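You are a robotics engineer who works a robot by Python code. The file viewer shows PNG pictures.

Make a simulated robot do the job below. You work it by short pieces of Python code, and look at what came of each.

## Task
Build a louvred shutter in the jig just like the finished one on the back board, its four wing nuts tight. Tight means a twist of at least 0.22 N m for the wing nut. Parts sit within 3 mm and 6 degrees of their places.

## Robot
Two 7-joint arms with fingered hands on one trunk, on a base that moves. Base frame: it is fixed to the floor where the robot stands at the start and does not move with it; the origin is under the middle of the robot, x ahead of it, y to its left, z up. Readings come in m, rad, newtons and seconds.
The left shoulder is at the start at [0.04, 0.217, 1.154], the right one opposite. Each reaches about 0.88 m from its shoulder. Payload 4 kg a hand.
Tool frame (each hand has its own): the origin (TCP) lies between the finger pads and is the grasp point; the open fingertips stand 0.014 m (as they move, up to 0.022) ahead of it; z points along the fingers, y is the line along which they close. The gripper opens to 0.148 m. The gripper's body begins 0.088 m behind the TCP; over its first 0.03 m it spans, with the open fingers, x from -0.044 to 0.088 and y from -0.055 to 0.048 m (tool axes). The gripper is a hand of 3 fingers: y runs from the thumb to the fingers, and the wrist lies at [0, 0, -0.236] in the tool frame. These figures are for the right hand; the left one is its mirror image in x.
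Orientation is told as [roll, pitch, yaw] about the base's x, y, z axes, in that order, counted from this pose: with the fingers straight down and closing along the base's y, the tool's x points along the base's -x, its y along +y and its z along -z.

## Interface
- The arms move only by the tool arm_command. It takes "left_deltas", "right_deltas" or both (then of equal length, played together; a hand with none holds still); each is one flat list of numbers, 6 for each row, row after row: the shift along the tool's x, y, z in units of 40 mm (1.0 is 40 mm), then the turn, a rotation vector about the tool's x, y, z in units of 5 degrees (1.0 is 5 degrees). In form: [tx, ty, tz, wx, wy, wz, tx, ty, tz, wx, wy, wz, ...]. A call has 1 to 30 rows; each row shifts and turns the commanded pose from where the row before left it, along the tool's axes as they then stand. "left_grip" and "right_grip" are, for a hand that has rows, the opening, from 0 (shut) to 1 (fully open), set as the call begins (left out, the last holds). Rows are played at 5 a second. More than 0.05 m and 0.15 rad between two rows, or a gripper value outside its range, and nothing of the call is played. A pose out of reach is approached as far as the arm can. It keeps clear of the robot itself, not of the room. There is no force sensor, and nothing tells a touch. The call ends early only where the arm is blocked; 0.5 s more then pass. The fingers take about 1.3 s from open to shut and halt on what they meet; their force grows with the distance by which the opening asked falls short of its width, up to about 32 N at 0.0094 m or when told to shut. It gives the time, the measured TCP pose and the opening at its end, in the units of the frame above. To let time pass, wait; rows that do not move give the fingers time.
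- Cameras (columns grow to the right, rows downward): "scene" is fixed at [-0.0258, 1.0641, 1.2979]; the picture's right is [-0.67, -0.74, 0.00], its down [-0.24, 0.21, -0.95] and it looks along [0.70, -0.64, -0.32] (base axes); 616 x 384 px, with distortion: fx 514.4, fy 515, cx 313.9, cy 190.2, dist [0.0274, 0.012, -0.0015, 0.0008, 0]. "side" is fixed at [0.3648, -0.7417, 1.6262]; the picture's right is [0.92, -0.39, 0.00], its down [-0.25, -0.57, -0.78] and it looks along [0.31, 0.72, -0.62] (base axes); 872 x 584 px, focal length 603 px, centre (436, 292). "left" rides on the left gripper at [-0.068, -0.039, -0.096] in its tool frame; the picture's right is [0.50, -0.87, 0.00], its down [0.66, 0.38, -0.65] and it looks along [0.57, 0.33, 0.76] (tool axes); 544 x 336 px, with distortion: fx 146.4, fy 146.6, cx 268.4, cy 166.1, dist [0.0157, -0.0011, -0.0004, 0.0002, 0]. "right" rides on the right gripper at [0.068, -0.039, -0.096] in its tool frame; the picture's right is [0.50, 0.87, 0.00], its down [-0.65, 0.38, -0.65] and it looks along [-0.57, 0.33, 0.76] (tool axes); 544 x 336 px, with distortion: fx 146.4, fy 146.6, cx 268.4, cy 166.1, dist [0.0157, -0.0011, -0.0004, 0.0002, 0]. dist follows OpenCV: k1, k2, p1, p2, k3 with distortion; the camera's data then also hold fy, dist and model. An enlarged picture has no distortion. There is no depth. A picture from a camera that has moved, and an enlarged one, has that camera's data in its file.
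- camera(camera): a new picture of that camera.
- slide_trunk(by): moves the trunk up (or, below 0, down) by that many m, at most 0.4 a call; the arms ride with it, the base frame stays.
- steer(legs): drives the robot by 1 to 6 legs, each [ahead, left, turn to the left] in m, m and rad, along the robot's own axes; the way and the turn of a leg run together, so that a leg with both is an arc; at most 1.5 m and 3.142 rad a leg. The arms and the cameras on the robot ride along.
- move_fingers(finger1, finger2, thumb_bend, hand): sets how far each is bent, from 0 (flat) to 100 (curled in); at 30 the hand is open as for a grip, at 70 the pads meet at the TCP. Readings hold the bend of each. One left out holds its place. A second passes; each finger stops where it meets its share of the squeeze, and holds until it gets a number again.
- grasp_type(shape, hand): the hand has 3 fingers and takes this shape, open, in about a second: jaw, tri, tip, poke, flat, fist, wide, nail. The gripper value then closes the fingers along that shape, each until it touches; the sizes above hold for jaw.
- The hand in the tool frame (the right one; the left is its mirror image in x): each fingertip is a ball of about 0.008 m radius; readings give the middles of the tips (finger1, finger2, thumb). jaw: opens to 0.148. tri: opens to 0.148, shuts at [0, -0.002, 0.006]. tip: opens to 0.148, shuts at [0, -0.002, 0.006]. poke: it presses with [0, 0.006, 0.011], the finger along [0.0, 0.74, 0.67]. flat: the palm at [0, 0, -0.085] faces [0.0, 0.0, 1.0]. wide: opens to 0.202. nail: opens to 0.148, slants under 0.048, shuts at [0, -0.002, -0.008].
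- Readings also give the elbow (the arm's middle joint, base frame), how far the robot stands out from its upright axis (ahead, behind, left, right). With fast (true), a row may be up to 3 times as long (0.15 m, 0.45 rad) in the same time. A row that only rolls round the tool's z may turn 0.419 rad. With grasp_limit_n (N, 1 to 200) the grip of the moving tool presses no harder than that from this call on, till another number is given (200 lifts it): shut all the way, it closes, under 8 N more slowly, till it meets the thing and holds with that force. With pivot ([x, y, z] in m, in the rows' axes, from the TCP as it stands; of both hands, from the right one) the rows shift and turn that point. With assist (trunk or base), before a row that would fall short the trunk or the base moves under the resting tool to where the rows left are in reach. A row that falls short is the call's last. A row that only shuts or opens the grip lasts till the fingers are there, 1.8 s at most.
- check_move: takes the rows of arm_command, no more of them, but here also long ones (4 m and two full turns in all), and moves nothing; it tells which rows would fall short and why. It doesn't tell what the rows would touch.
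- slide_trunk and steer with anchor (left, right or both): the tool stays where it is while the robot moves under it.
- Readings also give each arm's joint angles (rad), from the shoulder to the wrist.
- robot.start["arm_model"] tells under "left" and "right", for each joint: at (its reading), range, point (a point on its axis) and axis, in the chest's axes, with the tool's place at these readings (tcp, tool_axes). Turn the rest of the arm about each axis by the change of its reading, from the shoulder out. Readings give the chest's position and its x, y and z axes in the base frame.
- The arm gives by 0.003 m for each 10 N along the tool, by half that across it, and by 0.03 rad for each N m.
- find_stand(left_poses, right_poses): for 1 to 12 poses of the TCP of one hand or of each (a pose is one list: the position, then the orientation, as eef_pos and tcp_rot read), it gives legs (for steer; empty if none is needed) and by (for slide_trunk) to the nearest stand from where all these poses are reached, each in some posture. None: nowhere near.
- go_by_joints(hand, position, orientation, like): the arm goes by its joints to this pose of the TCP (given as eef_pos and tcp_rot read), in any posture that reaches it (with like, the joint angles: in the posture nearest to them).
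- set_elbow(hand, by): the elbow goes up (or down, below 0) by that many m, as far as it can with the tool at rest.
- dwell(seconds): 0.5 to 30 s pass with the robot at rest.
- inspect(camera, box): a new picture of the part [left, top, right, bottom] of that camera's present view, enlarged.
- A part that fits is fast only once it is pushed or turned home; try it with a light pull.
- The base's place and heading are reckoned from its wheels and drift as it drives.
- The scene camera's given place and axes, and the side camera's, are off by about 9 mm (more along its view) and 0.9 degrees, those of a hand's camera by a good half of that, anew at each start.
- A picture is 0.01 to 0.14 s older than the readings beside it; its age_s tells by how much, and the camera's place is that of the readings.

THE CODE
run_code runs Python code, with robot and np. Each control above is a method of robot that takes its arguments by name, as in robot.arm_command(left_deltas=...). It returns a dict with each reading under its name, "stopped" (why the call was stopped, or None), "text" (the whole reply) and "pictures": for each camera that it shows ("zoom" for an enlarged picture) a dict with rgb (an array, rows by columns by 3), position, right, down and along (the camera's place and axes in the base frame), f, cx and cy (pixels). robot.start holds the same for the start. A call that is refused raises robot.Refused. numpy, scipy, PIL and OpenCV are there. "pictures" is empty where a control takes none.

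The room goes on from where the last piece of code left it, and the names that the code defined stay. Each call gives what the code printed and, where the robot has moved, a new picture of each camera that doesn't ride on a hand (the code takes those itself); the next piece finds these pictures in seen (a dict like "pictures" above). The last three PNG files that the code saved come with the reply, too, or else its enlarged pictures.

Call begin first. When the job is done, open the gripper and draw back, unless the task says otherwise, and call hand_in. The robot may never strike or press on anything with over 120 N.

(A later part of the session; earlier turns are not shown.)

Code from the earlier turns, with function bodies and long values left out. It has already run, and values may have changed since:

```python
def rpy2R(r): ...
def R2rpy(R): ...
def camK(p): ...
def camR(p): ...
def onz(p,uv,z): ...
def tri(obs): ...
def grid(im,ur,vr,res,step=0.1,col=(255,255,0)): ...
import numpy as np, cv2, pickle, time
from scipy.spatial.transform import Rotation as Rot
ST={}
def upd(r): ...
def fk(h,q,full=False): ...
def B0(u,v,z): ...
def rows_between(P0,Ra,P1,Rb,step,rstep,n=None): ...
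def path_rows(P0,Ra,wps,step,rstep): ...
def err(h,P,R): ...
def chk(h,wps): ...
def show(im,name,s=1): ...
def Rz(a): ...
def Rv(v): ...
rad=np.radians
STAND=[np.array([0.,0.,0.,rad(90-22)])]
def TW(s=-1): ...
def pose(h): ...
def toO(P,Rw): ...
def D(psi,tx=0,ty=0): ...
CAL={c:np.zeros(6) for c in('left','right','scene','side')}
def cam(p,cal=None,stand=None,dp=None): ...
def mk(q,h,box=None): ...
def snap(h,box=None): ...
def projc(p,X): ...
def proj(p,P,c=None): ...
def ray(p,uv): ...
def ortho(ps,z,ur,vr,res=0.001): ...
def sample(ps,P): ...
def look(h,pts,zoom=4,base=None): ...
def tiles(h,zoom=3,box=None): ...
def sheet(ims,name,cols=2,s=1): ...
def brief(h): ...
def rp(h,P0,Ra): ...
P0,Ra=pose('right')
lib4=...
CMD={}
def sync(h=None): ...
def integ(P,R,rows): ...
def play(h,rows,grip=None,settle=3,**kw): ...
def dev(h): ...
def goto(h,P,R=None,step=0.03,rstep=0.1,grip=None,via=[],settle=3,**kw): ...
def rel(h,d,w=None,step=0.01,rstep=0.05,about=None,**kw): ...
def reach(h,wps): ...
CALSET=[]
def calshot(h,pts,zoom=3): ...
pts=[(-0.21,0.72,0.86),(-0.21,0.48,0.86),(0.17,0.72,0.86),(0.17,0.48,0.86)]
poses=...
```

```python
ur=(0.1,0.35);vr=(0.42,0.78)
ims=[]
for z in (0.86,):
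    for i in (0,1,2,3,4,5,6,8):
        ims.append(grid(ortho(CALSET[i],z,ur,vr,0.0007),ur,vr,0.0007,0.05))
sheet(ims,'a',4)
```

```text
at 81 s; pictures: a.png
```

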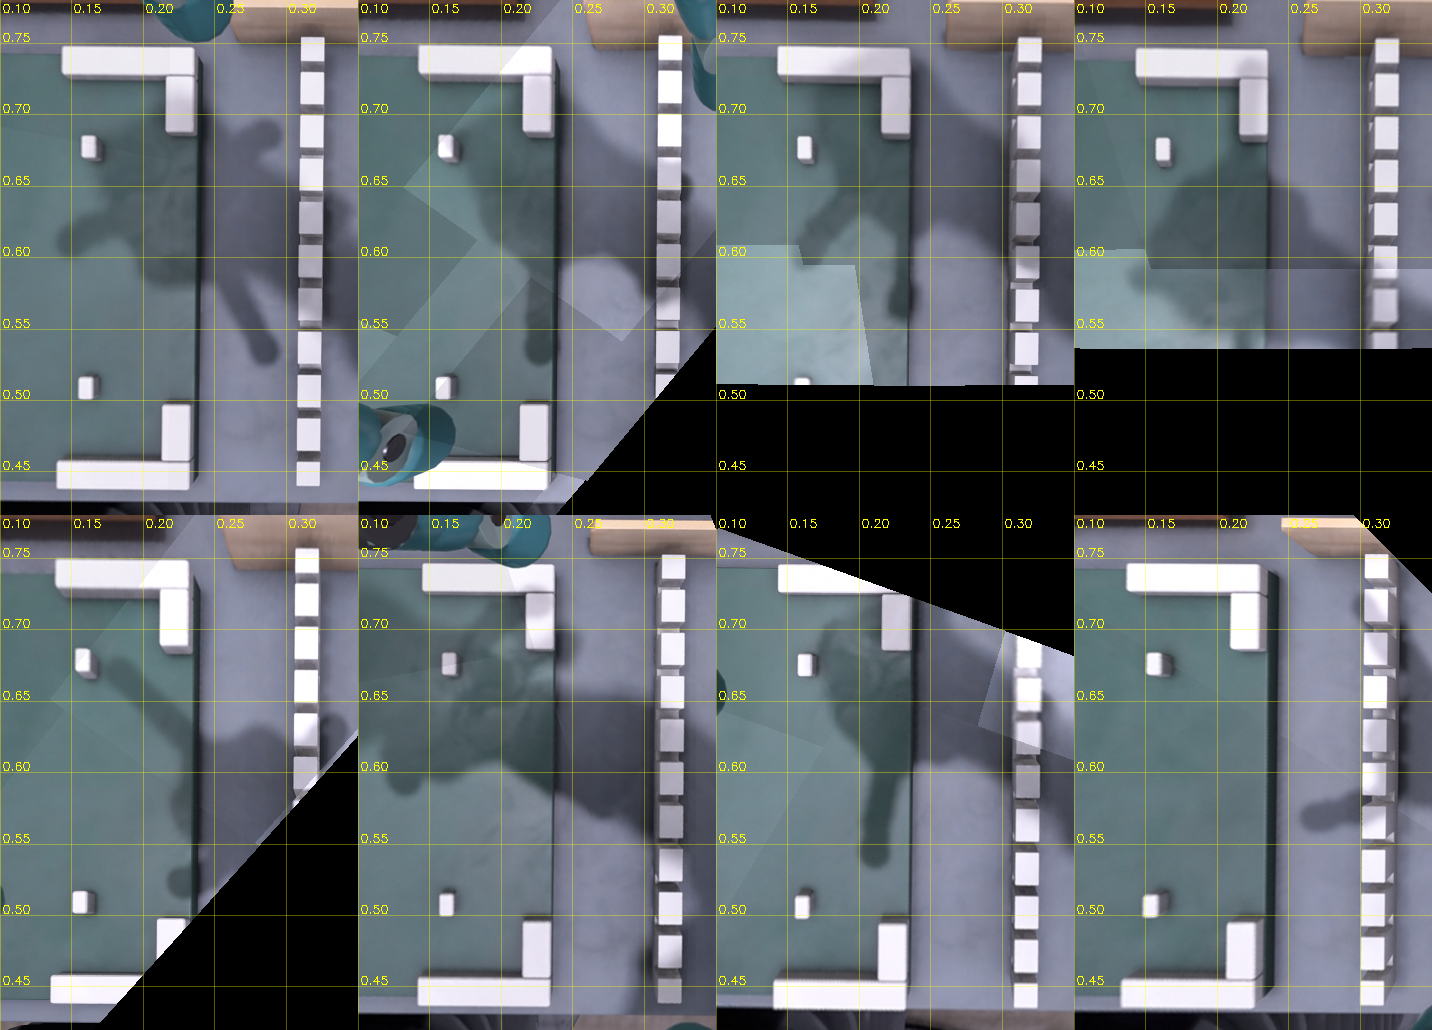

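```python
lib5=r'''
from scipy.ndimage import map_coordinates, gaussian_filter
class M:
    def __init__(s): s.E=[];s.B=[];s.R=np.eye(3);s.t=np.zeros(3);s.tag=''
    def at(s,t,R=None,tag=''): s.t=np.array(t,float);s.R=np.eye(3) if R is None else R;s.tag=tag;return s
    def edge(s,a,b,n1=(0,0,1),n2=None,r=0,w=1):
        n2=n1 if n2 is None else n2
        s.E.append(np.r_[s.R@np.array(a,float)+s.t,s.R@np.array(b,float)+s.t,s.R@np.array(n1,float),s.R@np.array(n2,float),r,w])
    def box(s,lo,hi,edges='tvb',skip=(),w=1,solid=True):
        lo=np.array(lo,float);hi=np.array(hi,float);lo,hi=np.minimum(lo,hi),np.maximum(lo,hi);c=[lo,hi];I=np.eye(3)
        if solid: s.B.append((s.R@((lo+hi)/2)+s.t,s.R.copy(),(hi-lo)/2))
        for ax in range(3):
            j,k=[(1,2),(0,2),(0,1)][ax]
            for a in(0,1):
                for b in(0,1):
                    kind='v' if ax==2 else 't' if b else 'b'
                    if kind not in edges: continue
                    if ('xyz'[j]+'-+'[a]) in skip or ('xyz'[k]+'-+'[b]) in skip: continue
                    A=lo.copy();A[j]=c[a][j];A[k]=c[b][k];B_=A.copy();B_[ax]=hi[ax]
                    s.edge(A,B_,I[j]*(2*a-1),I[k]*(2*b-1),w=w*(0.5 if kind=='b' else 1))
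    def circ(s,c,r,n=12,w=1,n2=None):
        a=np.arange(n+1)*2*np.pi/n;r=r/np.cos(np.pi/n);P=np.array(c)+np.stack([r*np.cos(a),r*np.sin(a),0*a],1)
        for i in range(n): s.edge(P[i],P[i+1],w=w)
    def cyl(s,a,b,r,w=1): s.edge(a,b,r=r,w=w);s.edge(a,b,r=-r,w=w)
    def arr(s): return np.array(s.E)
def occl(B,o,P,eps=0.0006):
    d=P-o;L=np.linalg.norm(d,axis=1);hid=np.zeros(len(P),bool)
    for c,R,h in B:
        oo=(o-c)@R;dd=d@R;h=np.maximum(h-eps,1e-5)
        with np.errstate(all='ignore'):
            t1=(-h-oo)/dd;t2=(h-oo)/dd
        tn=np.minimum(t1,t2).max(1);tf=np.maximum(t1,t2).min(1)
        hid|=(tn<tf)&(tf>0)&(tn<1-0.001/L)
    return hid
def toolW(p):
    a=STAND[p['stand']];P=Rz(a[3])@p['eef']+a[:3];R=Rz(a[3])@rpy2R(p['rot'])
    if p.get('dp') is not None:
        t=Rz(a[3])@p['t0']+a[:3];Q=Rv(p['dp'][3:]);P=t+p['dp'][:3]+Q@(P-t);R=Q@R
    return P,R
def hand_balls(tips):
    out=[]
    for tp in np.array(tips):
        pass
    mir=np.sign(tips[0][0]) if abs(tips[0][0])>1e-3 else 1
    dirs=[np.array([.866*mir,.5,0]),np.array([-.866*mir,.5,0]),np.array([0,-1.,0])]
    for tp,d in zip(np.array(tips),dirs):
        base=d*0.038+[0,0,-0.09]
        r=tp@d;mid=(base+tp)/2+d*(0.004+0.2*max(0,0.085-r))
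        for a,b in((base,mid),(mid,tp)):
            for f in np.linspace(0,1,8): out.append(np.r_[a+(b-a)*f,0.0125])
    out.append([0,0,-0.115,0.047])
    return np.array(out)
def handmask(p,o,P,extra=None):
    hid=np.zeros(len(P),bool);Bs=[]
    if 'tips' in p:
        T,R=toolW(p);b=hand_balls(p['tips']);Bs.append(np.c_[b[:,:3]@R.T+T,b[:,3]])
    if p.get('balls') is not None: Bs.append(p['balls'])
    if not Bs: return hid
    b=np.vstack(Bs);d=P-o;L=np.linalg.norm(d,axis=1);d=d/L[:,None]
    c=b[:,:3]-o;s=d@c.T;d2=(c*c).sum(1)[None]-s*s
    return ((d2<b[:,3]**2)&(s>0)&(s<L[:,None]+b[:,3])).any(1)
def samples(p,m,sp=6,E=None):
    E=m.arr() if E is None else E;c=cam(p);o=c[0];H,W=p['rgb'].shape[:2]
    mid=(E[:,:3]+E[:,3:6])/2;v=o-mid;dist=np.linalg.norm(v,axis=1);v=v/dist[:,None]
    vis=((E[:,6:9]*v).sum(1)>0.05)|((E[:,9:12]*v).sum(1)>0.05)|(E[:,12]!=0)
    L=np.linalg.norm(np.cross(E[:,3:6]-E[:,:3],v),axis=1)/dist*p['K'][0]
    n=np.where(vis,np.clip(np.round(L/sp),1,60),0).astype(int)
    ei=np.repeat(np.arange(len(E)),n)
    if len(ei)==0: return None
    f=np.concatenate([(np.arange(k)+.5)/k for k in n if k]);f=0.5+(f-0.5)*np.clip(1-3/np.maximum(L[ei],3),0,1)
    T=E[ei,3:6]-E[ei,:3];P=E[ei,:3]+T*f[:,None];T=T/np.linalg.norm(T,axis=1)[:,None]
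    side=np.cross(T,o-P);side/=np.linalg.norm(side,axis=1)[:,None]+1e-12;P=P+side*E[ei,12:13]
    uv=proj(p,P,c);ok=np.isfinite(uv[:,0])&(uv[:,0]>4)&(uv[:,0]<W-5)&(uv[:,1]>4)&(uv[:,1]<H-5)
    ei,f,P,T,side,uv=[a[ok] for a in(ei,f,P,T,side,uv)]
    if len(ei)==0: return None
    ok=~occl(m.B,o,P)&~handmask(p,o,P)
    ei,f,P,T,side,uv=[a[ok] for a in(ei,f,P,T,side,uv)]
    if len(ei)==0: return None
    tv=proj(p,P+T*1e-4,c)-uv;tv/=np.linalg.norm(tv,axis=1)[:,None]+1e-12
    return dict(ei=ei,f=f,P=P,side=side,uv=uv,tv=tv,n=np.stack([-tv[:,1],tv[:,0]],1),w=E[ei,13],px=p['K'][0]/((P-o)@c[1][:,2]),tl=np.clip(L[ei]/4,0.5,2.5))
def measure(p,m,rng,sp=6,thr=3.0,E=None):
    s=samples(p,m,sp,E)
    if s is None: return None
    N=np.clip(rng*s['px'],1.6,40);Nm=int(np.ceil(N.max()))+2
    o=np.arange(-Nm,Nm+.01,0.5);img=p['rgb'].astype(np.float32)
    prof=0
    for k in(-1,-.5,0,.5,1):
        q=(s['uv'][:,None]+s['n'][:,None]*o[None,:,None]+(s['tv']*s['tl'][:,None]*k)[:,None]).astype(np.float32)
        prof=prof+cv2.remap(img,q[...,0],q[...,1],cv2.INTER_LINEAR,borderMode=cv2.BORDER_REPLICATE)/5
    prof=gaussian_filter(prof,(0,1,0));g=np.linalg.norm(np.gradient(prof,0.5,axis=1),axis=2)/1.732
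    pk=(g[:,1:-1]>g[:,:-2])&(g[:,1:-1]>=g[:,2:])&(np.abs(o[1:-1])[None]<=N[:,None])&(g[:,1:-1]>thr)
    sc=np.where(pk,np.sqrt(g[:,1:-1])*np.exp(-0.5*(o[1:-1][None]/N[:,None])**2*1.5),0)
    j=sc.argmax(1)+1;i=np.arange(len(j));ok=sc.max(1)>0
    a,b,c=g[i,j-1],g[i,j],g[i,j+1];off=o[j]+0.5*0.5*(a-c)/np.where(a-2*b+c==0,-1,a-2*b+c)
    s['m']=s['uv']+s['n']*off[:,None];s['g']=b;s['off']=off
    s={k:v[ok] for k,v in s.items()}
    return s if ok.any() else None
def fit(shots,build,par,free,rngs=(0.004,0.002,0.001),cals=(),shotsig=None,stand=None,sp=6,thr=3.0,verb=True,sig=1.0,prior=None,inner=3):
    """shots: list of lists of pictures sharing one pose. free: {name: prior sigma}. par is updated in place."""
    names=list(free);x0=dict(par) if prior is None else {**par,**prior};nb=len(names);idx={};n=nb
    for c in cals: idx[c]=n;n+=6
    if stand is not None: idx['st']=n;n+=4;st0=STAND[stand].copy()
    if shotsig is not None:
        for k in range(len(shots)): idx[k]=n;n+=6
    for rng in rngs:
        m=build(par);E=m.arr();ms=[(k,p,measure(p,m,rng,sp,thr,E)) for k,sh in enumerate(shots) for p in sh];ms=[a for a in ms if a[2] is not None]
        dE=[]
        for nm in names:
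            q=dict(par);q[nm]=par[nm]+1e-5;dE.append((build(q).arr()-E)/1e-5)
        dE=np.array(dE).reshape(nb,len(E),14)
        for it in range(inner):
            if it: E=build(par).arr()
            A=np.zeros((n,n));b=np.zeros(n);rs=[]
            for k,p,s in ms:
                c=cam(p);ei=s['ei'];f=s['f'][:,None];P=E[ei,:3]*(1-f)+E[ei,3:6]*f+s['side']*E[ei,12:13]
                uv=proj(p,P,c);r=((uv-s['m'])*s['n']).sum(1)
                g=np.stack([((proj(p,P+e*1e-5,c)-uv)*s['n']).sum(1)/1e-5 for e in np.eye(3)],1)
                cols=list(range(nb));J=[((dE[:,ei,:3]*(1-f)+dE[:,ei,3:6]*f+s['side']*dE[:,ei,12:13])*g).sum(2).T]
                Jw=-np.cross(P-c[0],g)
                if p['cam'] in idx: J+=[-g@c[1],Jw@c[1]];cols+=range(idx[p['cam']],idx[p['cam']]+6)
                if 'st' in idx and p['stand']==stand and p['cam'] in('left','right'):
                    J+=[-g,-np.cross(P-STAND[stand][:3],g)[:,2:3]];cols+=range(idx['st'],idx['st']+4)
                if k in idx: J+=[-g,Jw];cols+=range(idx[k],idx[k]+6)
                J=np.hstack(J);sc=np.maximum(0.35*rng*s['px'],0.6);w=s['w']*np.clip(s['g']/10,0.3,1)/(1+(r/sc)**2)**2/sig**2
                ok=np.isfinite(r)&np.isfinite(J).all(1);J,r,w=J[ok],r[ok],w[ok]
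                A[np.ix_(cols,cols)]+=J.T@(J*w[:,None]);b[cols]-=J.T@(w*r);rs.append(r/s['px'][ok])
            def pri(i,sg,v): A[i,i]+=1/sg**2;b[i]-=v/sg**2
            for i,nm in enumerate(names): pri(i,free[nm],par[nm]-x0[nm])
            for c in cals:
                for i in range(6): pri(idx[c]+i,0.006 if i<3 else 0.012,CAL[c][i])
            if 'st' in idx:
                for i,sg in enumerate((0.02,0.02,0.0005,0.03)): pri(idx['st']+i,sg,STAND[stand][i]-st0[i] if i!=2 else STAND[stand][2])
            if shotsig is not None:
                for k,sh in enumerate(shots):
                    dp=sh[0].get('dp');dp=np.zeros(6) if dp is None else dp
                    for i in range(6): pri(idx[k]+i,shotsig[i//3] if sh[0]['cam'] in('left','right') else 1e-6,dp[i])
            dx=np.linalg.solve(A,b)
            for i,nm in enumerate(names): par[nm]+=dx[i]
            for c in cals: CAL[c]=CAL[c]+dx[idx[c]:idx[c]+6]
            if 'st' in idx: STAND[stand]=STAND[stand]+dx[idx['st']:idx['st']+4]
            if shotsig is not None:
                for k,sh in enumerate(shots):
                    dp=sh[0].get('dp');dp=(np.zeros(6) if dp is None else dp)+dx[idx[k]:idx[k]+6]
                    for p in sh: p['dp']=dp
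    rs=np.concatenate(rs) if rs else np.zeros(1);C=np.sqrt(np.diag(np.linalg.inv(A)))
    if verb: print('n',len(rs),'med|r| mm %.2f'%(np.median(abs(rs))*1000),' '.join('%s=%.4f(%.1f)'%(nm,par[nm],C[i]*1000) for i,nm in enumerate(names)))
    return len(rs),np.median(abs(rs))
def overlay(p,m,s=2,col=(255,0,0),sp=5):
    im=cv2.resize(p['rgb'],None,fx=s,fy=s,interpolation=cv2.INTER_CUBIC);q=samples(p,m,sp/s*1.5)
    if q is not None:
        for uv in q['uv']: cv2.circle(im,(int(((uv[0]+.5)*s-.5)*16),int(((uv[1]+.5)*s-.5)*16)),10,col,-1,cv2.LINE_AA,4)
    return im
'''
exec(lib5)
JIG=dict(x=-0.009,y=0.5935,a=-0.012,zt=0.865,zb=0.855,zs=0.865,L=0.222,W=0.134,bw=0.02,bl=0.093,sl=0.04,sx=0.17,sy=0.089,sw=0.012,sd=0.013,rx=0.324,rz=0.862,rp=0.03,rg=0.007,rw=0.016,ry=0.0,z0=0.84)
def jig(m,q,rack=True):
    m.at([q['x'],q['y'],0],Rz(q['a']))
    for sx in(-1,1):
        for sy in(-1,1):
            m.box([sx*(q['L']+q['bw']-q['bl']),sy*q['W'],q['zb']],[sx*(q['L']+q['bw']),sy*(q['W']+q['bw']),q['zt']],'tb')
            m.box([sx*q['L'],sy*(q['W']-q['sl']),q['zb']],[sx*(q['L']+q['bw']),sy*q['W'],q['zt']],'tb',skip=('y+' if sy>0 else 'y-',))
            m.box([sx*(q['sx']-q['sw']/2),sy*(q['sy']-q['sd']),q['zb']],[sx*(q['sx']+q['sw']/2),sy*q['sy'],q['zs']],'tb')
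    if rack:
        for i in range(1,10):
            y=q['ry']+(i-5)*q['rp'];h=(q['rp']-q['rg'])/2
            m.box([q['rx']-q['rw']/2,y-h,q['z0']],[q['rx']+q['rw']/2,y+h,q['rz']],'t')
    return m
bj=lambda q:jig(M(),q)
sheet([overlay(CALSET[i][j],bj(JIG),1.4) for i,j in((0,1),(0,3),(8,1),(12,1),(19,1),(14,1))],'a',2)
```

```text
at 81 s; pictures: a.png
```

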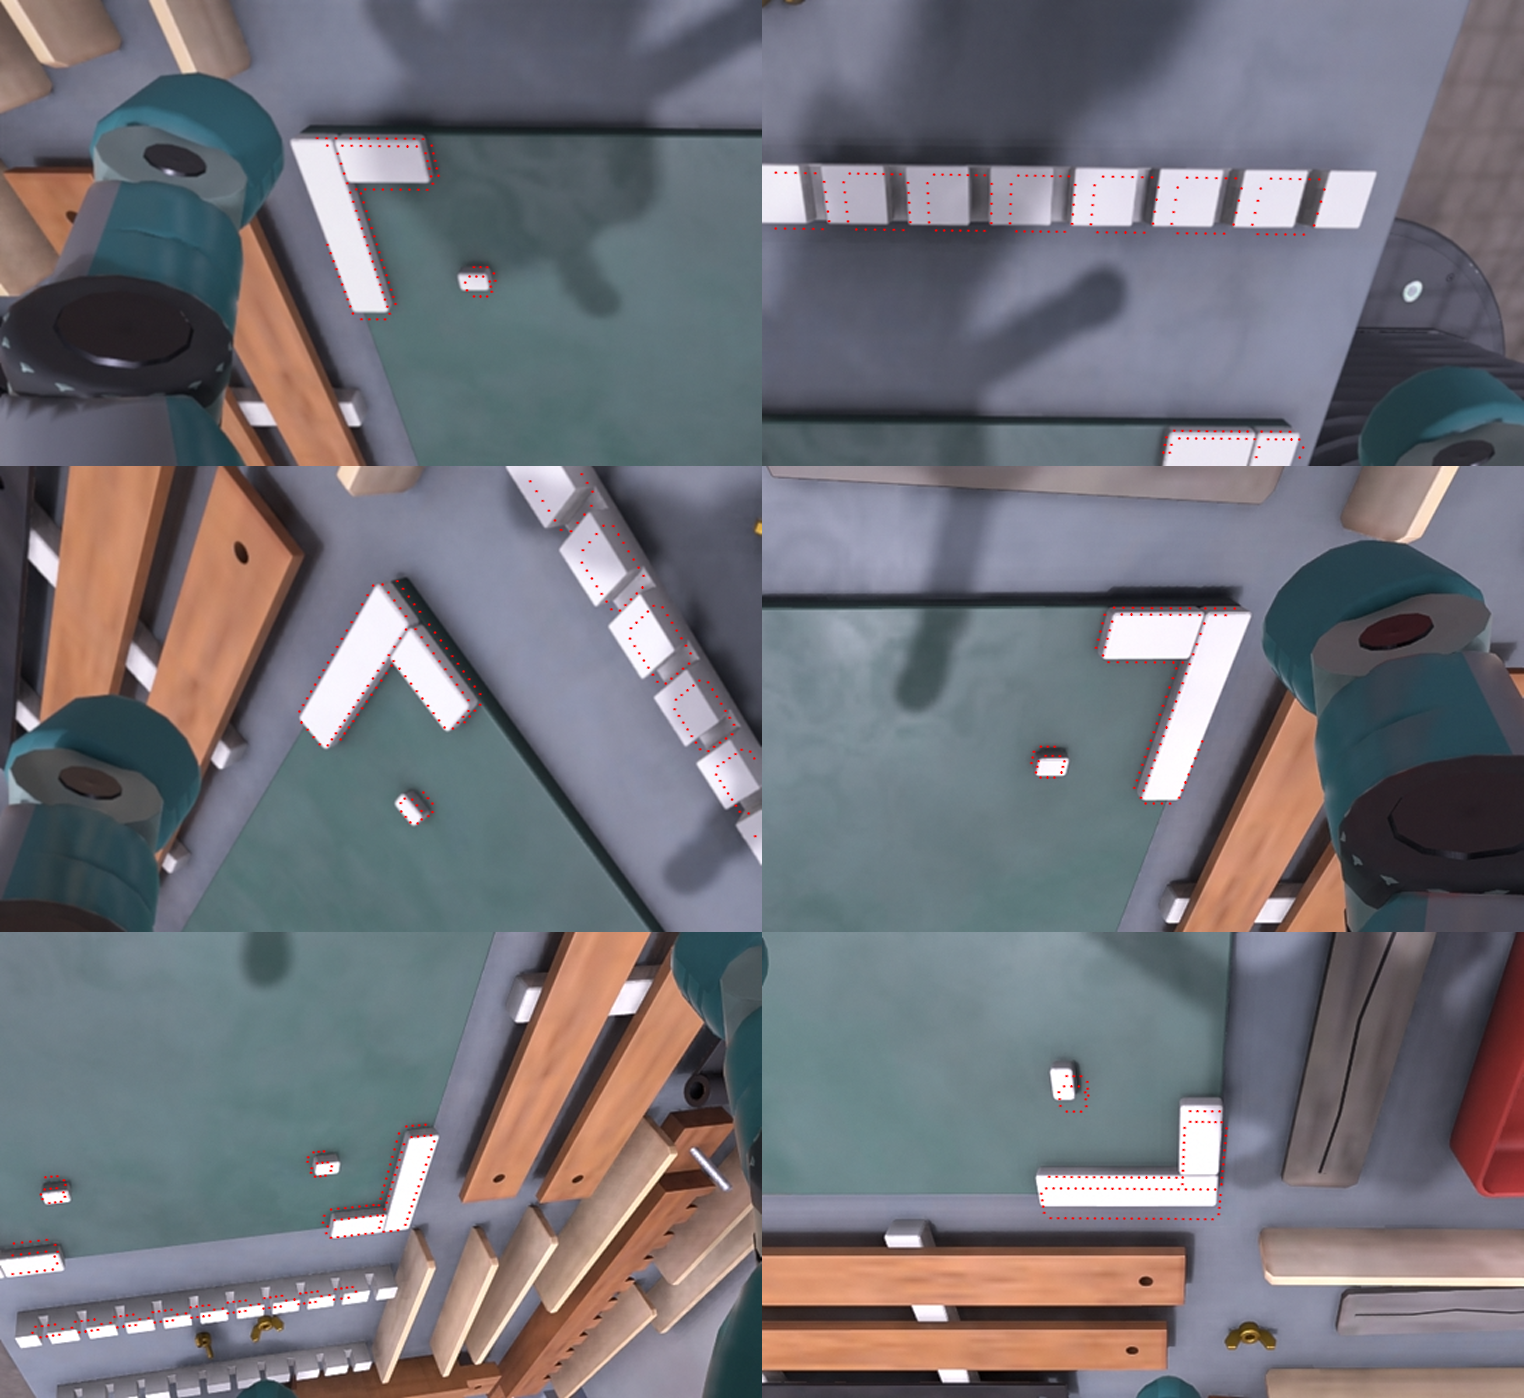

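```python
t=time.time()
SH=[s[1:] for s in CALSET]
fit(SH,lambda q:jig(M(),q,False),JIG,dict(x=.01,y=.01,a=.02,L=.005,W=.003),rngs=(0.008,0.006,0.004),cals=('left','right'),thr=8)
print(CAL,time.time()-t)
JIG['ry']=0.005
fr={k:0.005 for k in JIG if k!='z0'};fr['a']=.02
fit(SH,bj,JIG,fr,rngs=(0.004,0.003,0.002,0.0012,0.001),cals=('left','right'),shotsig=(0.0005,0.0015),thr=6)
print(CAL,time.time()-t)
for s in SH: print(s[0]['cam'],np.round(s[0]['dp']*1000,1))
sheet([overlay(CALSET[i][j],bj(JIG),1.4) for i,j in((0,1),(0,3),(8,1),(12,1),(19,1),(14,1))],'a',2)
```

```text
n 5882 med|r| mm 0.90 x=-0.0053(0.0) y=0.5926(0.0) a=-0.0048(0.1) L=0.2204(0.0) W=0.1323(0.0)
{'left': array([-0.0006,  0.0036,  0.009 ,  0.0054, -0.0052,  0.0008]), 'right': array([-0.0013,  0.0026,  0.0014,  0.0084,  0.0063, -0.0046]), 'scene': array([0., 0., 0., 0., 0., 0.]), 'side': array([0., 0., 0., 0., 0., 0.])} 2.488199234008789
n 8448 med|r| mm 0.09 x=-0.0048(0.2) y=0.5927(0.2) a=-0.0034(0.6) zt=0.8670(0.6) zb=0.8597(0.6) zs=0.8670(0.6) L=0.2212(0.1) W=0.1309(0.1) bw=0.0192(0.0) bl=0.0899(0.1) sl=0.0386(0.0) sx=0.1693(0.1) sy=0.0894(0.1) sw=0.0097(0.1) sd=0.0151(0.1) rx=0.3206(0.2) rz=0.8696(0.6) rp=0.0291(0.0) rg=0.0073(0.0) rw=0.0159(0.0) ry=0.0055(0.0)
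{'left': array([-0.0007,  0.0024,  0.0095, -0.0004, -0.0058,  0.0003]), 'right': array([ 0.0002,  0.    ,  0.0025, -0.    ,  0.0002, -0.008 ]), 'scene': array([0., 0., 0., 0., 0., 0.]), 'side': array([0., 0., 0., 0., 0., 0.])} 7.4231061935424805
right [ 0.1 -0.5 -0.4 -1.2 -0.   0.6]
right [ 0.  -0.5  1.  -1.1  0.2 -0.7]
right [-0.   0.3  0.6  0.8 -0.4  1. ]
right [-0.1  1.   0.2  2.2  0.5 -0.5]
right [ 1.9 -0.7 -0.1 -0.  -1.3 -0.2]
right [-0.1 -0.2  0.2  0.2 -0.6 -1.1]
right [ 0.5  0.4 -0.1  1.1 -0.6  0.5]
right [ 0.7  0.7 -0.   1.8 -1.2  1.7]
right [-3.5 -0.  -0.7  0.2  5.4  0. ]
right [ 0.5 -0.4 -0.  -0.4 -1.8 -0.2]
left [ 0.4  0.2 -0.1  0.7 -0.9  0.7]
left [ 0.2  0.2 -0.6  1.5 -0.3 -0.2]
left [-0.6  0.5  0.6  0.8 -0.4  1.4]
left [ 0.1  0.4 -0.2 -0.6  0.2 -0.2]
left [-0.3  0.2  0.   0.1  1.   0.4]
left [ 0.8  0.4 -0.   0.7 -0.7 -0.2]
left [-0.4 -0.5 -0.5 -0.9  0.9 -1.6]
left [ 0.4 -0.2 -0.3 -0.5  0.9 -0. ]
left [ 0.4 -0.5  0.3 -2.6 -0.4  0.6]
left [-0.1  0.1  0.2  0.9 -0.3 -1. ]
left [-0.8 -0.6 -0.2 -0.3  0.9 -0.3]
left [ 0.1 -0.2  0.1 -0.2 -0.2  0.3]
at 81 s; pictures: a.png
```

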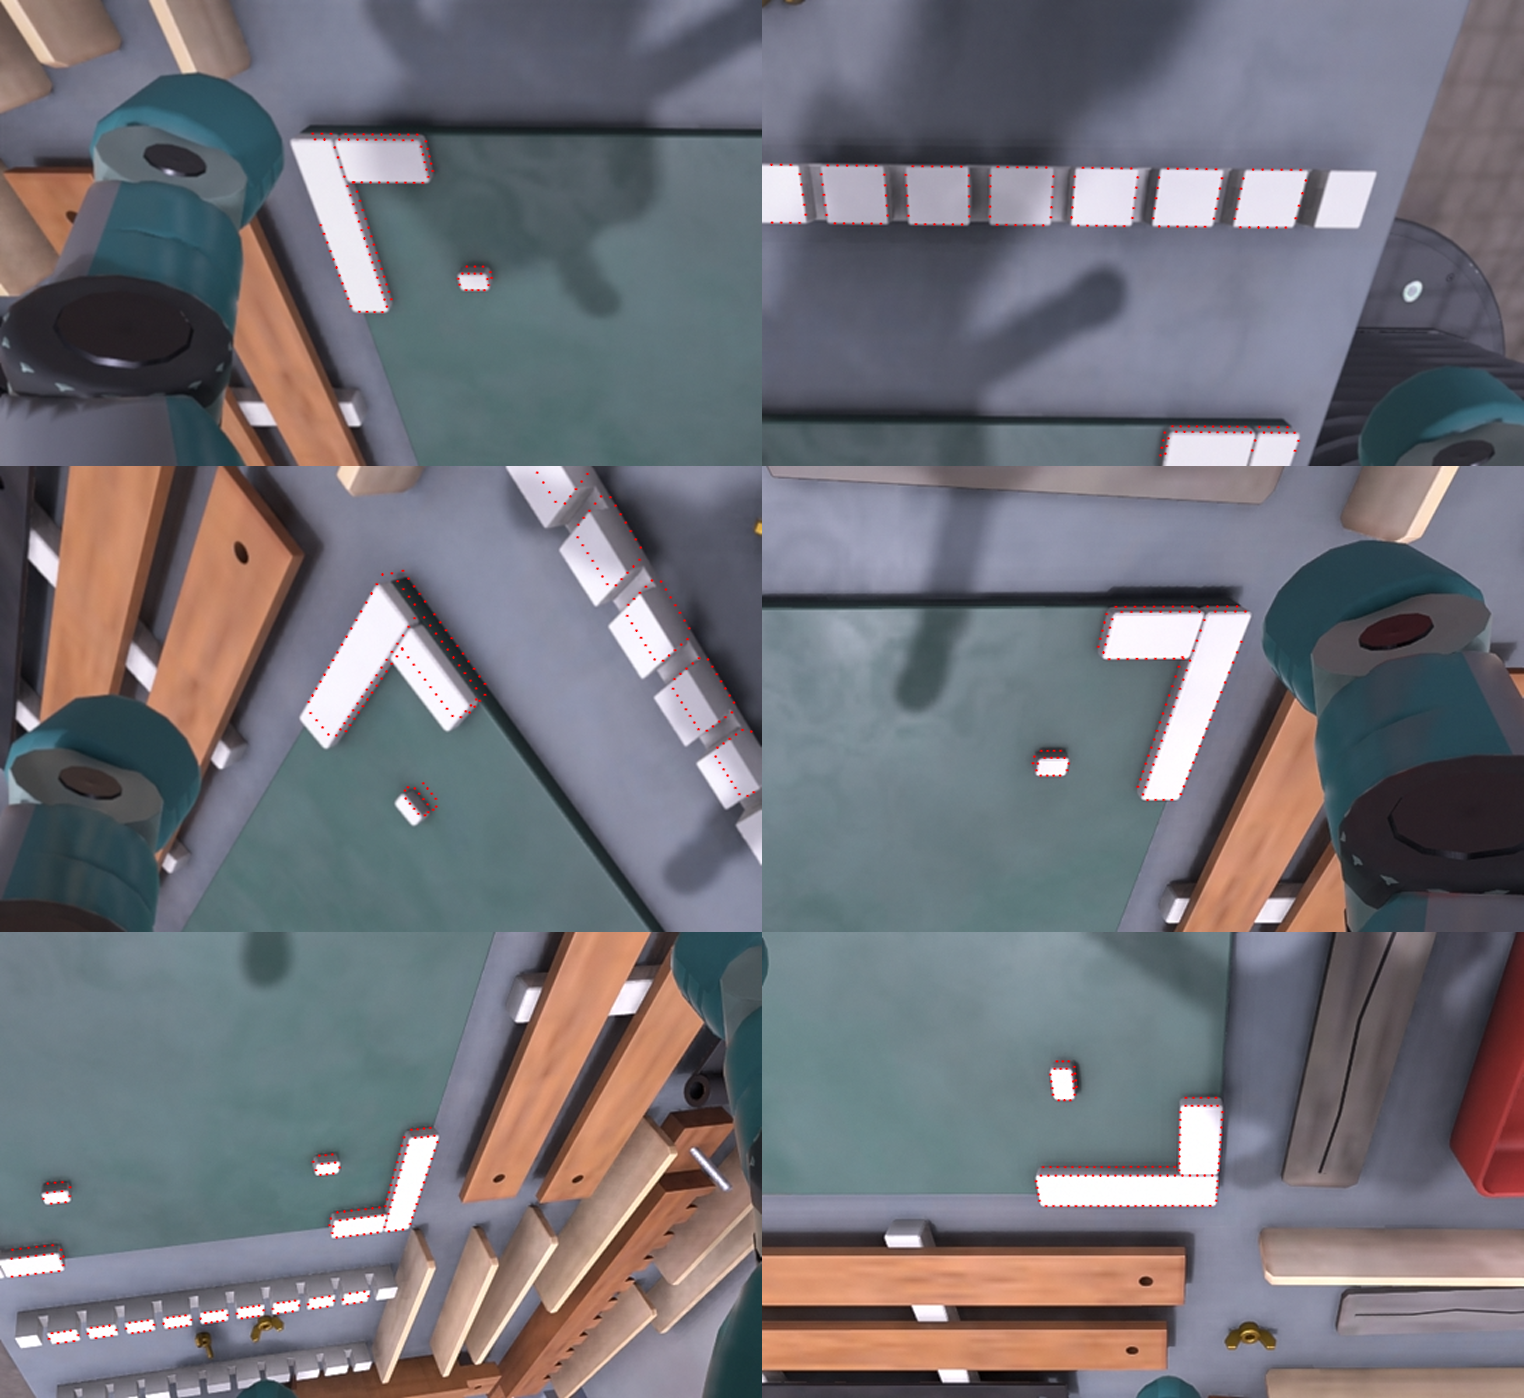

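```python
good=[s for i,s in enumerate(SH) if i not in(4,8)]
fit(good,bj,JIG,fr,rngs=(0.002,0.0012,0.001),cals=('left','right'),shotsig=(0.0005,0.0015),thr=6)
for i in(4,8):
    for p in SH[i]: p['dp']=None
fit(SH,bj,JIG,fr,rngs=(0.003,0.002,0.0012,0.001,0.001),cals=('left','right'),shotsig=(0.0005,0.0012),thr=6)
print(CAL)
for s in SH: print(s[0]['cam'],np.round(s[0]['dp']*1000,1))
sheet([overlay(CALSET[i][j],bj(JIG),1.4) for i,j in((4,1),(8,1),(8,2),(7,1))],'a',2)
```

```text
n 7658 med|r| mm 0.09 x=-0.0051(0.2) y=0.5924(0.2) a=-0.0040(0.6) zt=0.8690(0.8) zb=0.8618(0.8) zs=0.8691(0.8) L=0.2210(0.1) W=0.1308(0.1) bw=0.0191(0.0) bl=0.0898(0.1) sl=0.0386(0.1) sx=0.1692(0.1) sy=0.0893(0.1) sw=0.0096(0.1) sd=0.0151(0.1) rx=0.3203(0.2) rz=0.8716(0.8) rp=0.0290(0.0) rg=0.0073(0.0) rw=0.0159(0.0) ry=0.0055(0.0)
n 8723 med|r| mm 0.09 x=-0.0052(0.2) y=0.5923(0.2) a=-0.0040(0.6) zt=0.8701(0.6) zb=0.8629(0.6) zs=0.8701(0.6) L=0.2209(0.1) W=0.1307(0.1) bw=0.0191(0.0) bl=0.0898(0.1) sl=0.0385(0.0) sx=0.1691(0.1) sy=0.0893(0.1) sw=0.0097(0.1) sd=0.0151(0.1) rx=0.3201(0.2) rz=0.8728(0.6) rp=0.0290(0.0) rg=0.0073(0.0) rw=0.0158(0.0) ry=0.0055(0.0)
{'left': array([-0.0006,  0.0043,  0.0077, -0.0005, -0.0064,  0.0007]), 'right': array([ 0.001 ,  0.0021,  0.0005,  0.0005,  0.    , -0.0075]), 'scene': array([0., 0., 0., 0., 0., 0.]), 'side': array([0., 0., 0., 0., 0., 0.])}
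right [-0.5 -0.4 -0.6 -0.9  0.8  0.5]
right [-0.2 -0.6  0.8 -0.8  0.5 -0.7]
right [-0.  -0.1  0.6  0.  -0.3  0.7]
right [-0.1  1.2  0.2  1.9  0.4 -0.5]
right [ 1.1  0.1 -0.1  0.8 -0.4 -0.2]
right [-0.1 -0.1  0.   0.1 -0.3 -1.1]
right [-0.6  0.1 -0.4  0.5  1.   0.3]
right [-0.2  0.1 -0.3  0.5  0.5  1.2]
right [ 0.6  0.4  0.3  0.8 -0.6 -0.7]
right [ 0.  -0.4 -0.5 -0.2 -0.7 -0.3]
left [ 0.5  0.1 -0.   0.3 -0.7  0.5]
left [ 0.   0.1 -0.6  1.1 -0.4 -0.2]
left [-0.8  0.4  0.6  0.5 -0.4  1.4]
left [-0.1  0.  -0.1 -0.8  0.2 -0.3]
left [-0.5 -0.  -0.1 -0.3  0.9  0.3]
left [ 0.7  0.5  0.1  0.8 -0.6 -0. ]
left [ 0.1 -0.1 -0.4 -0.4  0.6 -1.4]
left [ 0.1 -0.4 -0.2 -0.7  1.  -0.2]
left [ 0.2 -0.5  0.4 -2.  -0.2  0.4]
left [-0.1  0.1  0.2  0.8 -0.4 -0.8]
left [-0.1 -0.2 -0.   0.1  0.4  0. ]
left [-0.  -0.4  0.1 -0.4 -0.1  0.3]
at 81 s; pictures: a.png
```

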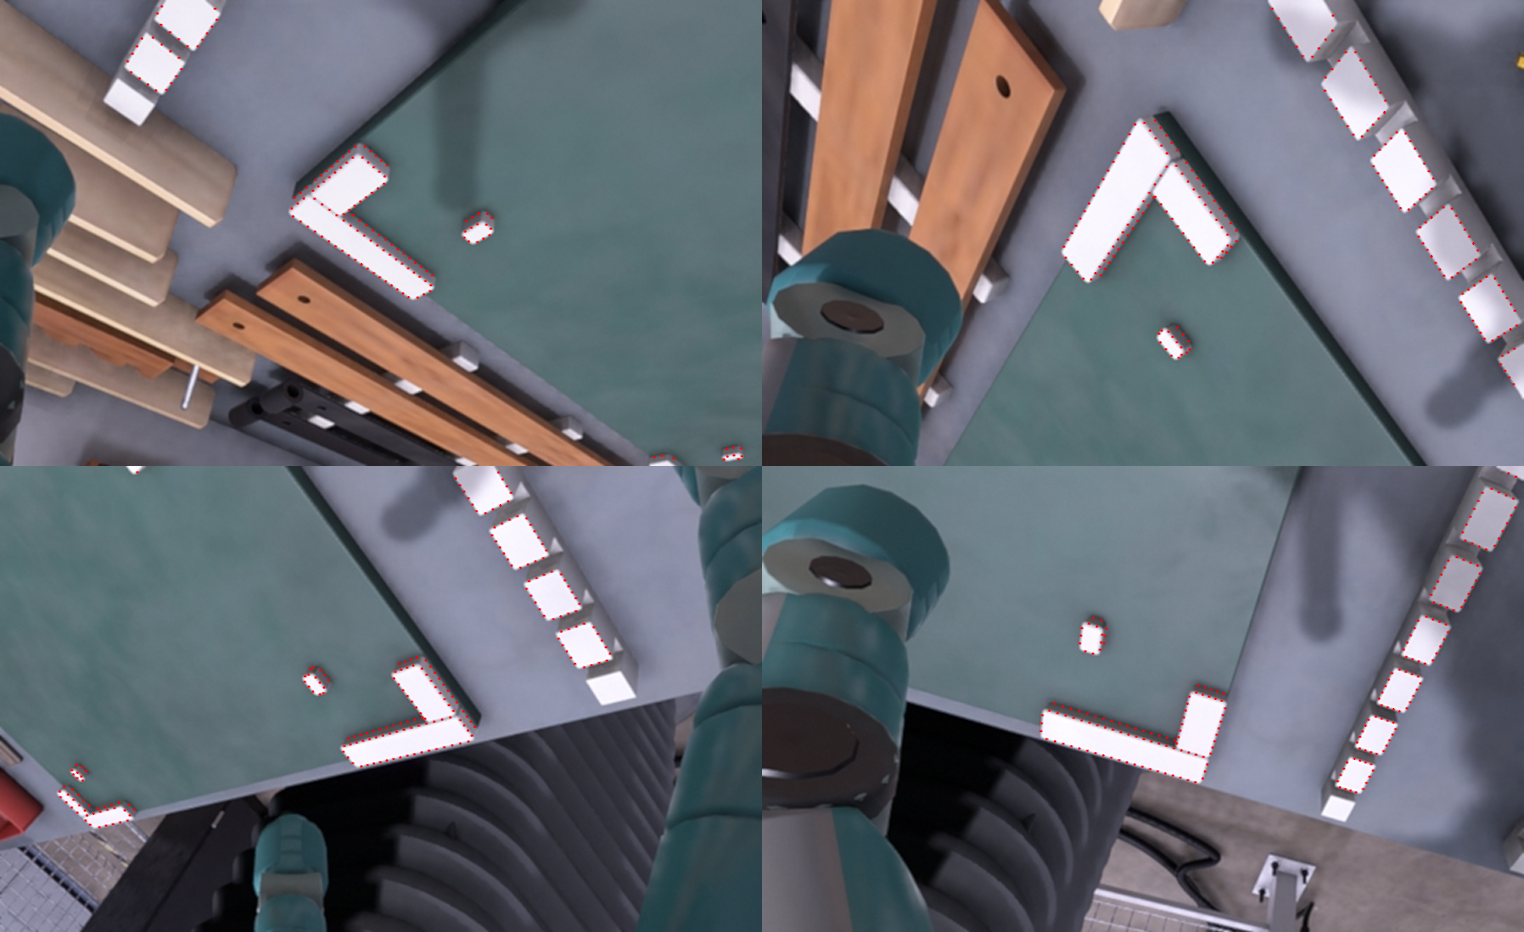

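```python
a=-JIG['a'];t=np.array([0,0.6,0])-Rz(a)@np.array([JIG['x'],JIG['y'],0])
STAND[0]=np.r_[Rz(a)@STAND[0][:3]+t,STAND[0][3]+a]
for h in CMD: CMD[h]=(Rz(a)@CMD[h][0]+t,Rz(a)@CMD[h][1])
JIG.update(x=0,y=0.6,a=0)
SURV={}
def survey(name,h,P,R,zoom=3,box=[70,0,474,280]):
    ok,t=reach(h,[(P,R)])
    if not ok: print('skip',name,t); return
    goto(h,P,R,settle=4); SURV[name]=tiles(h,zoom,box); print(name,*dev(h),ST[h+'_joint angles'])
survey('r1','right',[0.52,0.62,1.06],D(150))
survey('r2','right',[0.42,0.80,1.05],D(150,15,0))
survey('r3','right',[0.50,0.66,1.02],D(90))
ur=(0.1,0.72);vr=(0.4,1.12)
for k,n in zip(('r1','r2','r3'),'abc'):
    if k in SURV: show(grid(ortho(SURV[k],0.885,ur,vr,0.0007),ur,vr,0.0007),n)
```

```text
r1 [ 0.9 -1.   1.6] [ 2.  -4.6  3.6] [-0.733, 2.08, 0.731, 1.379, -1.813, 1.909, 1.63]
r2 [ 0.5 -0.3  0.9] [ 1.2  0.2 -0. ] [-1.105, 2.417, 1.016, 1.021, -1.663, 1.546, 1.843]
r3 [ 0.6 -1.6  2.7] [-0.   1.   2.8] [-0.911, 2.162, 0.787, 1.295, -1.723, 1.772, 2.744]
at 92 s; pictures: scene, side, a.png, b.png, c.png
```

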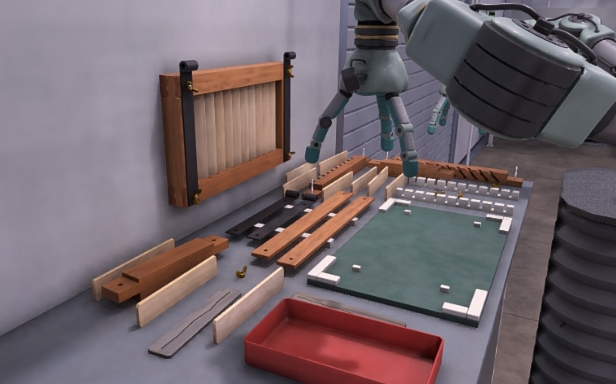

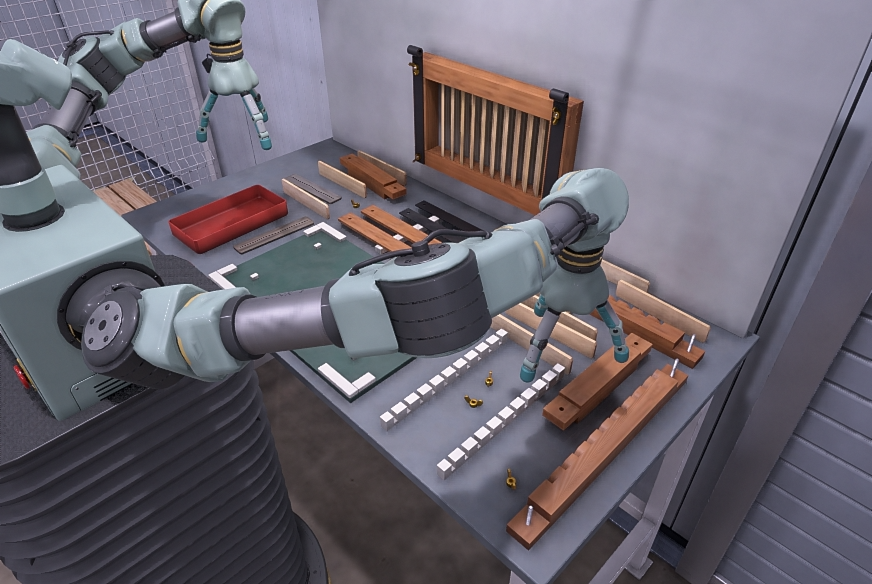

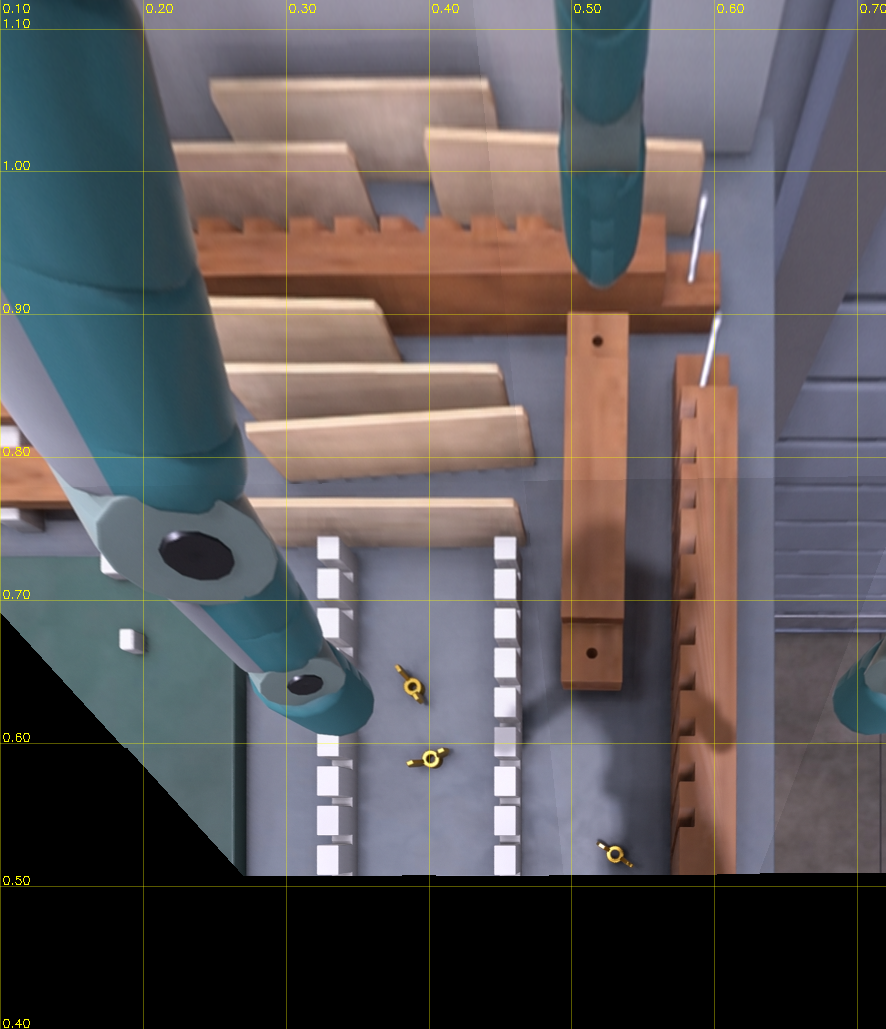

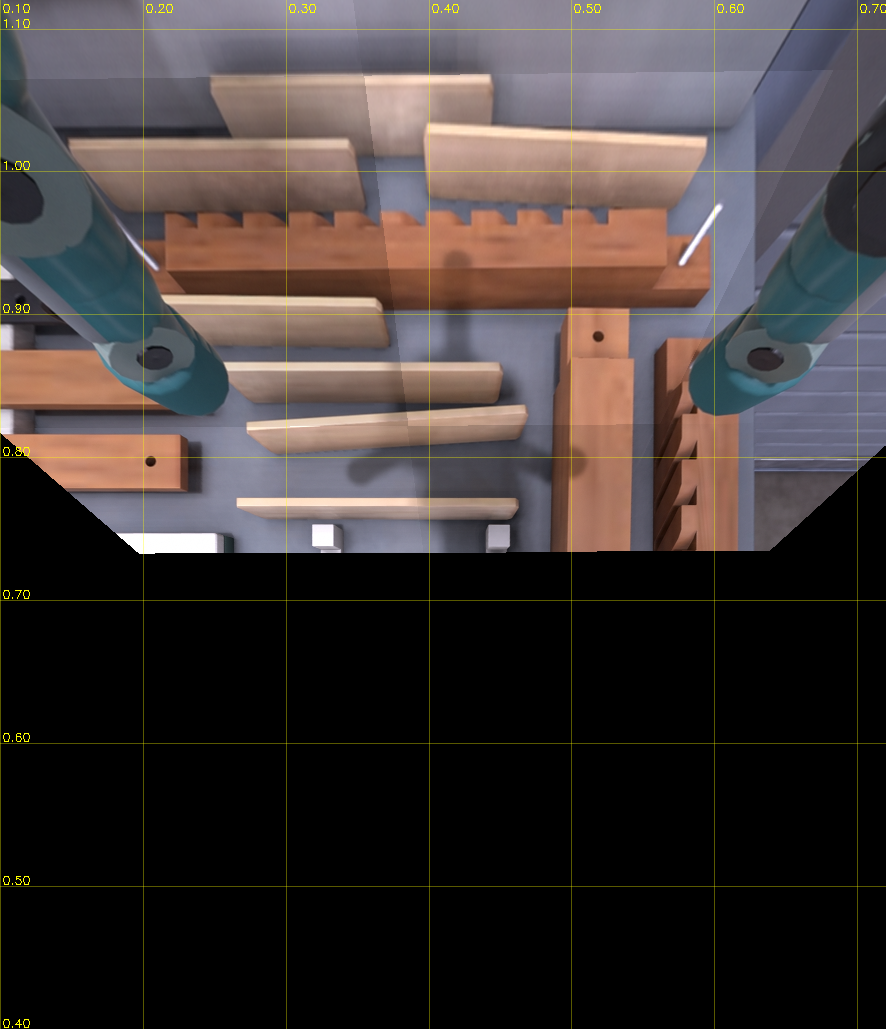

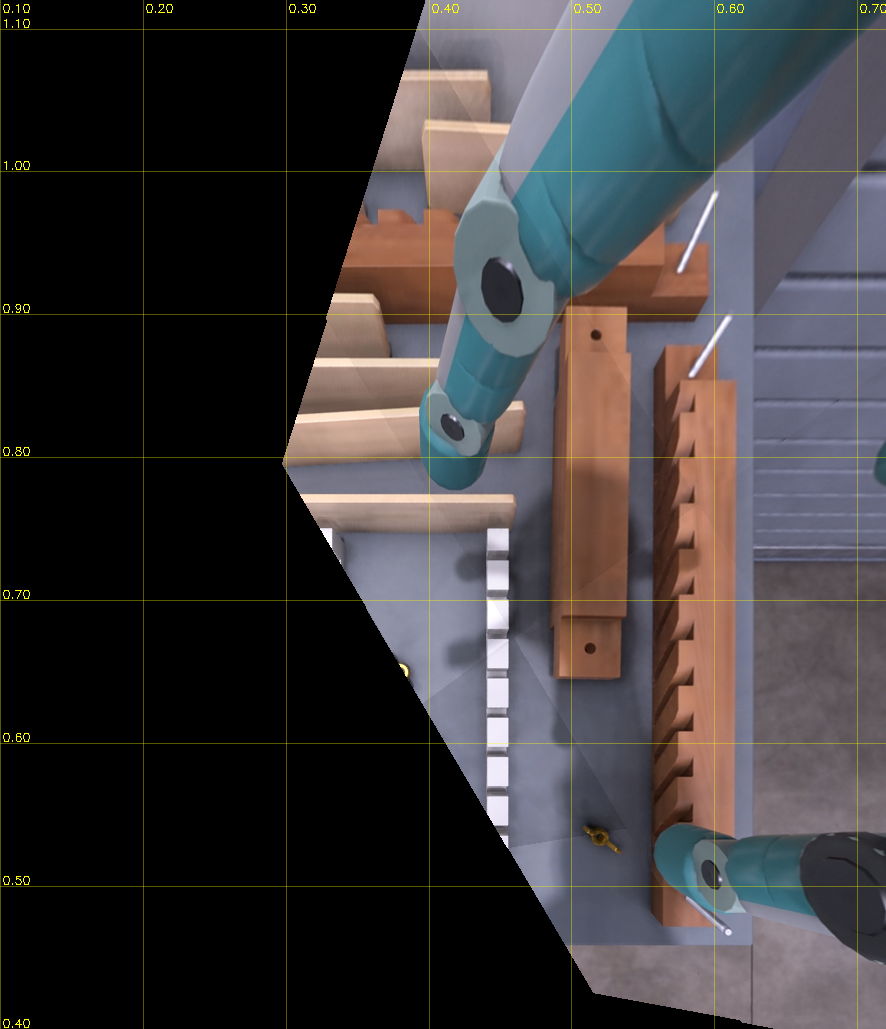

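```python
goto('right',[0.49,0.64,0.96],D(85),settle=4)
SURV['r4']=tiles('right',4,[90,20,470,260])
def plane(ps,o,ex,ey,xr,yr,res):
    X,Y=np.meshgrid(np.arange(xr[0],xr[1]-1e-9,res),np.arange(yr[1],yr[0]+1e-9,-res))
    return sample(ps,np.array(o,float)+X[...,None]*np.array(ex,float)+Y[...,None]*np.array(ey,float))
im=plane(SURV['r4'],[0.574,0,0],[0,1,0],[0,0,1],(0.44,0.92),(0.83,0.94),0.0003)
show(grid(im,(0.44,0.92),(0.83,0.94),0.0003,0.02),'a')
goto('right',[0.49,0.62,1.06],D(150))
survey('l1','left',[-0.32,0.80,1.05],D(390,15,0))
survey('l2','left',[-0.05,0.76,1.06],D(390,20,0))
ur=(-0.6,0.3);vr=(0.68,1.12)
for k,n in zip(('l1','l2'),'bc'):
    if k in SURV: show(grid(ortho(SURV[k],0.88,ur,vr,0.0007),ur,vr,0.0007),n)
```

```text
l1 [ 2.2 -2.4 -0.2] [0.9 4.2 0.6] [1.639, 0.681, -1.236, 1.185, -2.519, 2.108, 1.836]
l2 [ 1.4 -1.  -1.5] [3.6 2.3 2.7] [1.684, 0.284, -1.307, 1.44, -2.576, 2.149, 2.457]
at 104 s; pictures: scene, side, a.png, b.png, c.png
```

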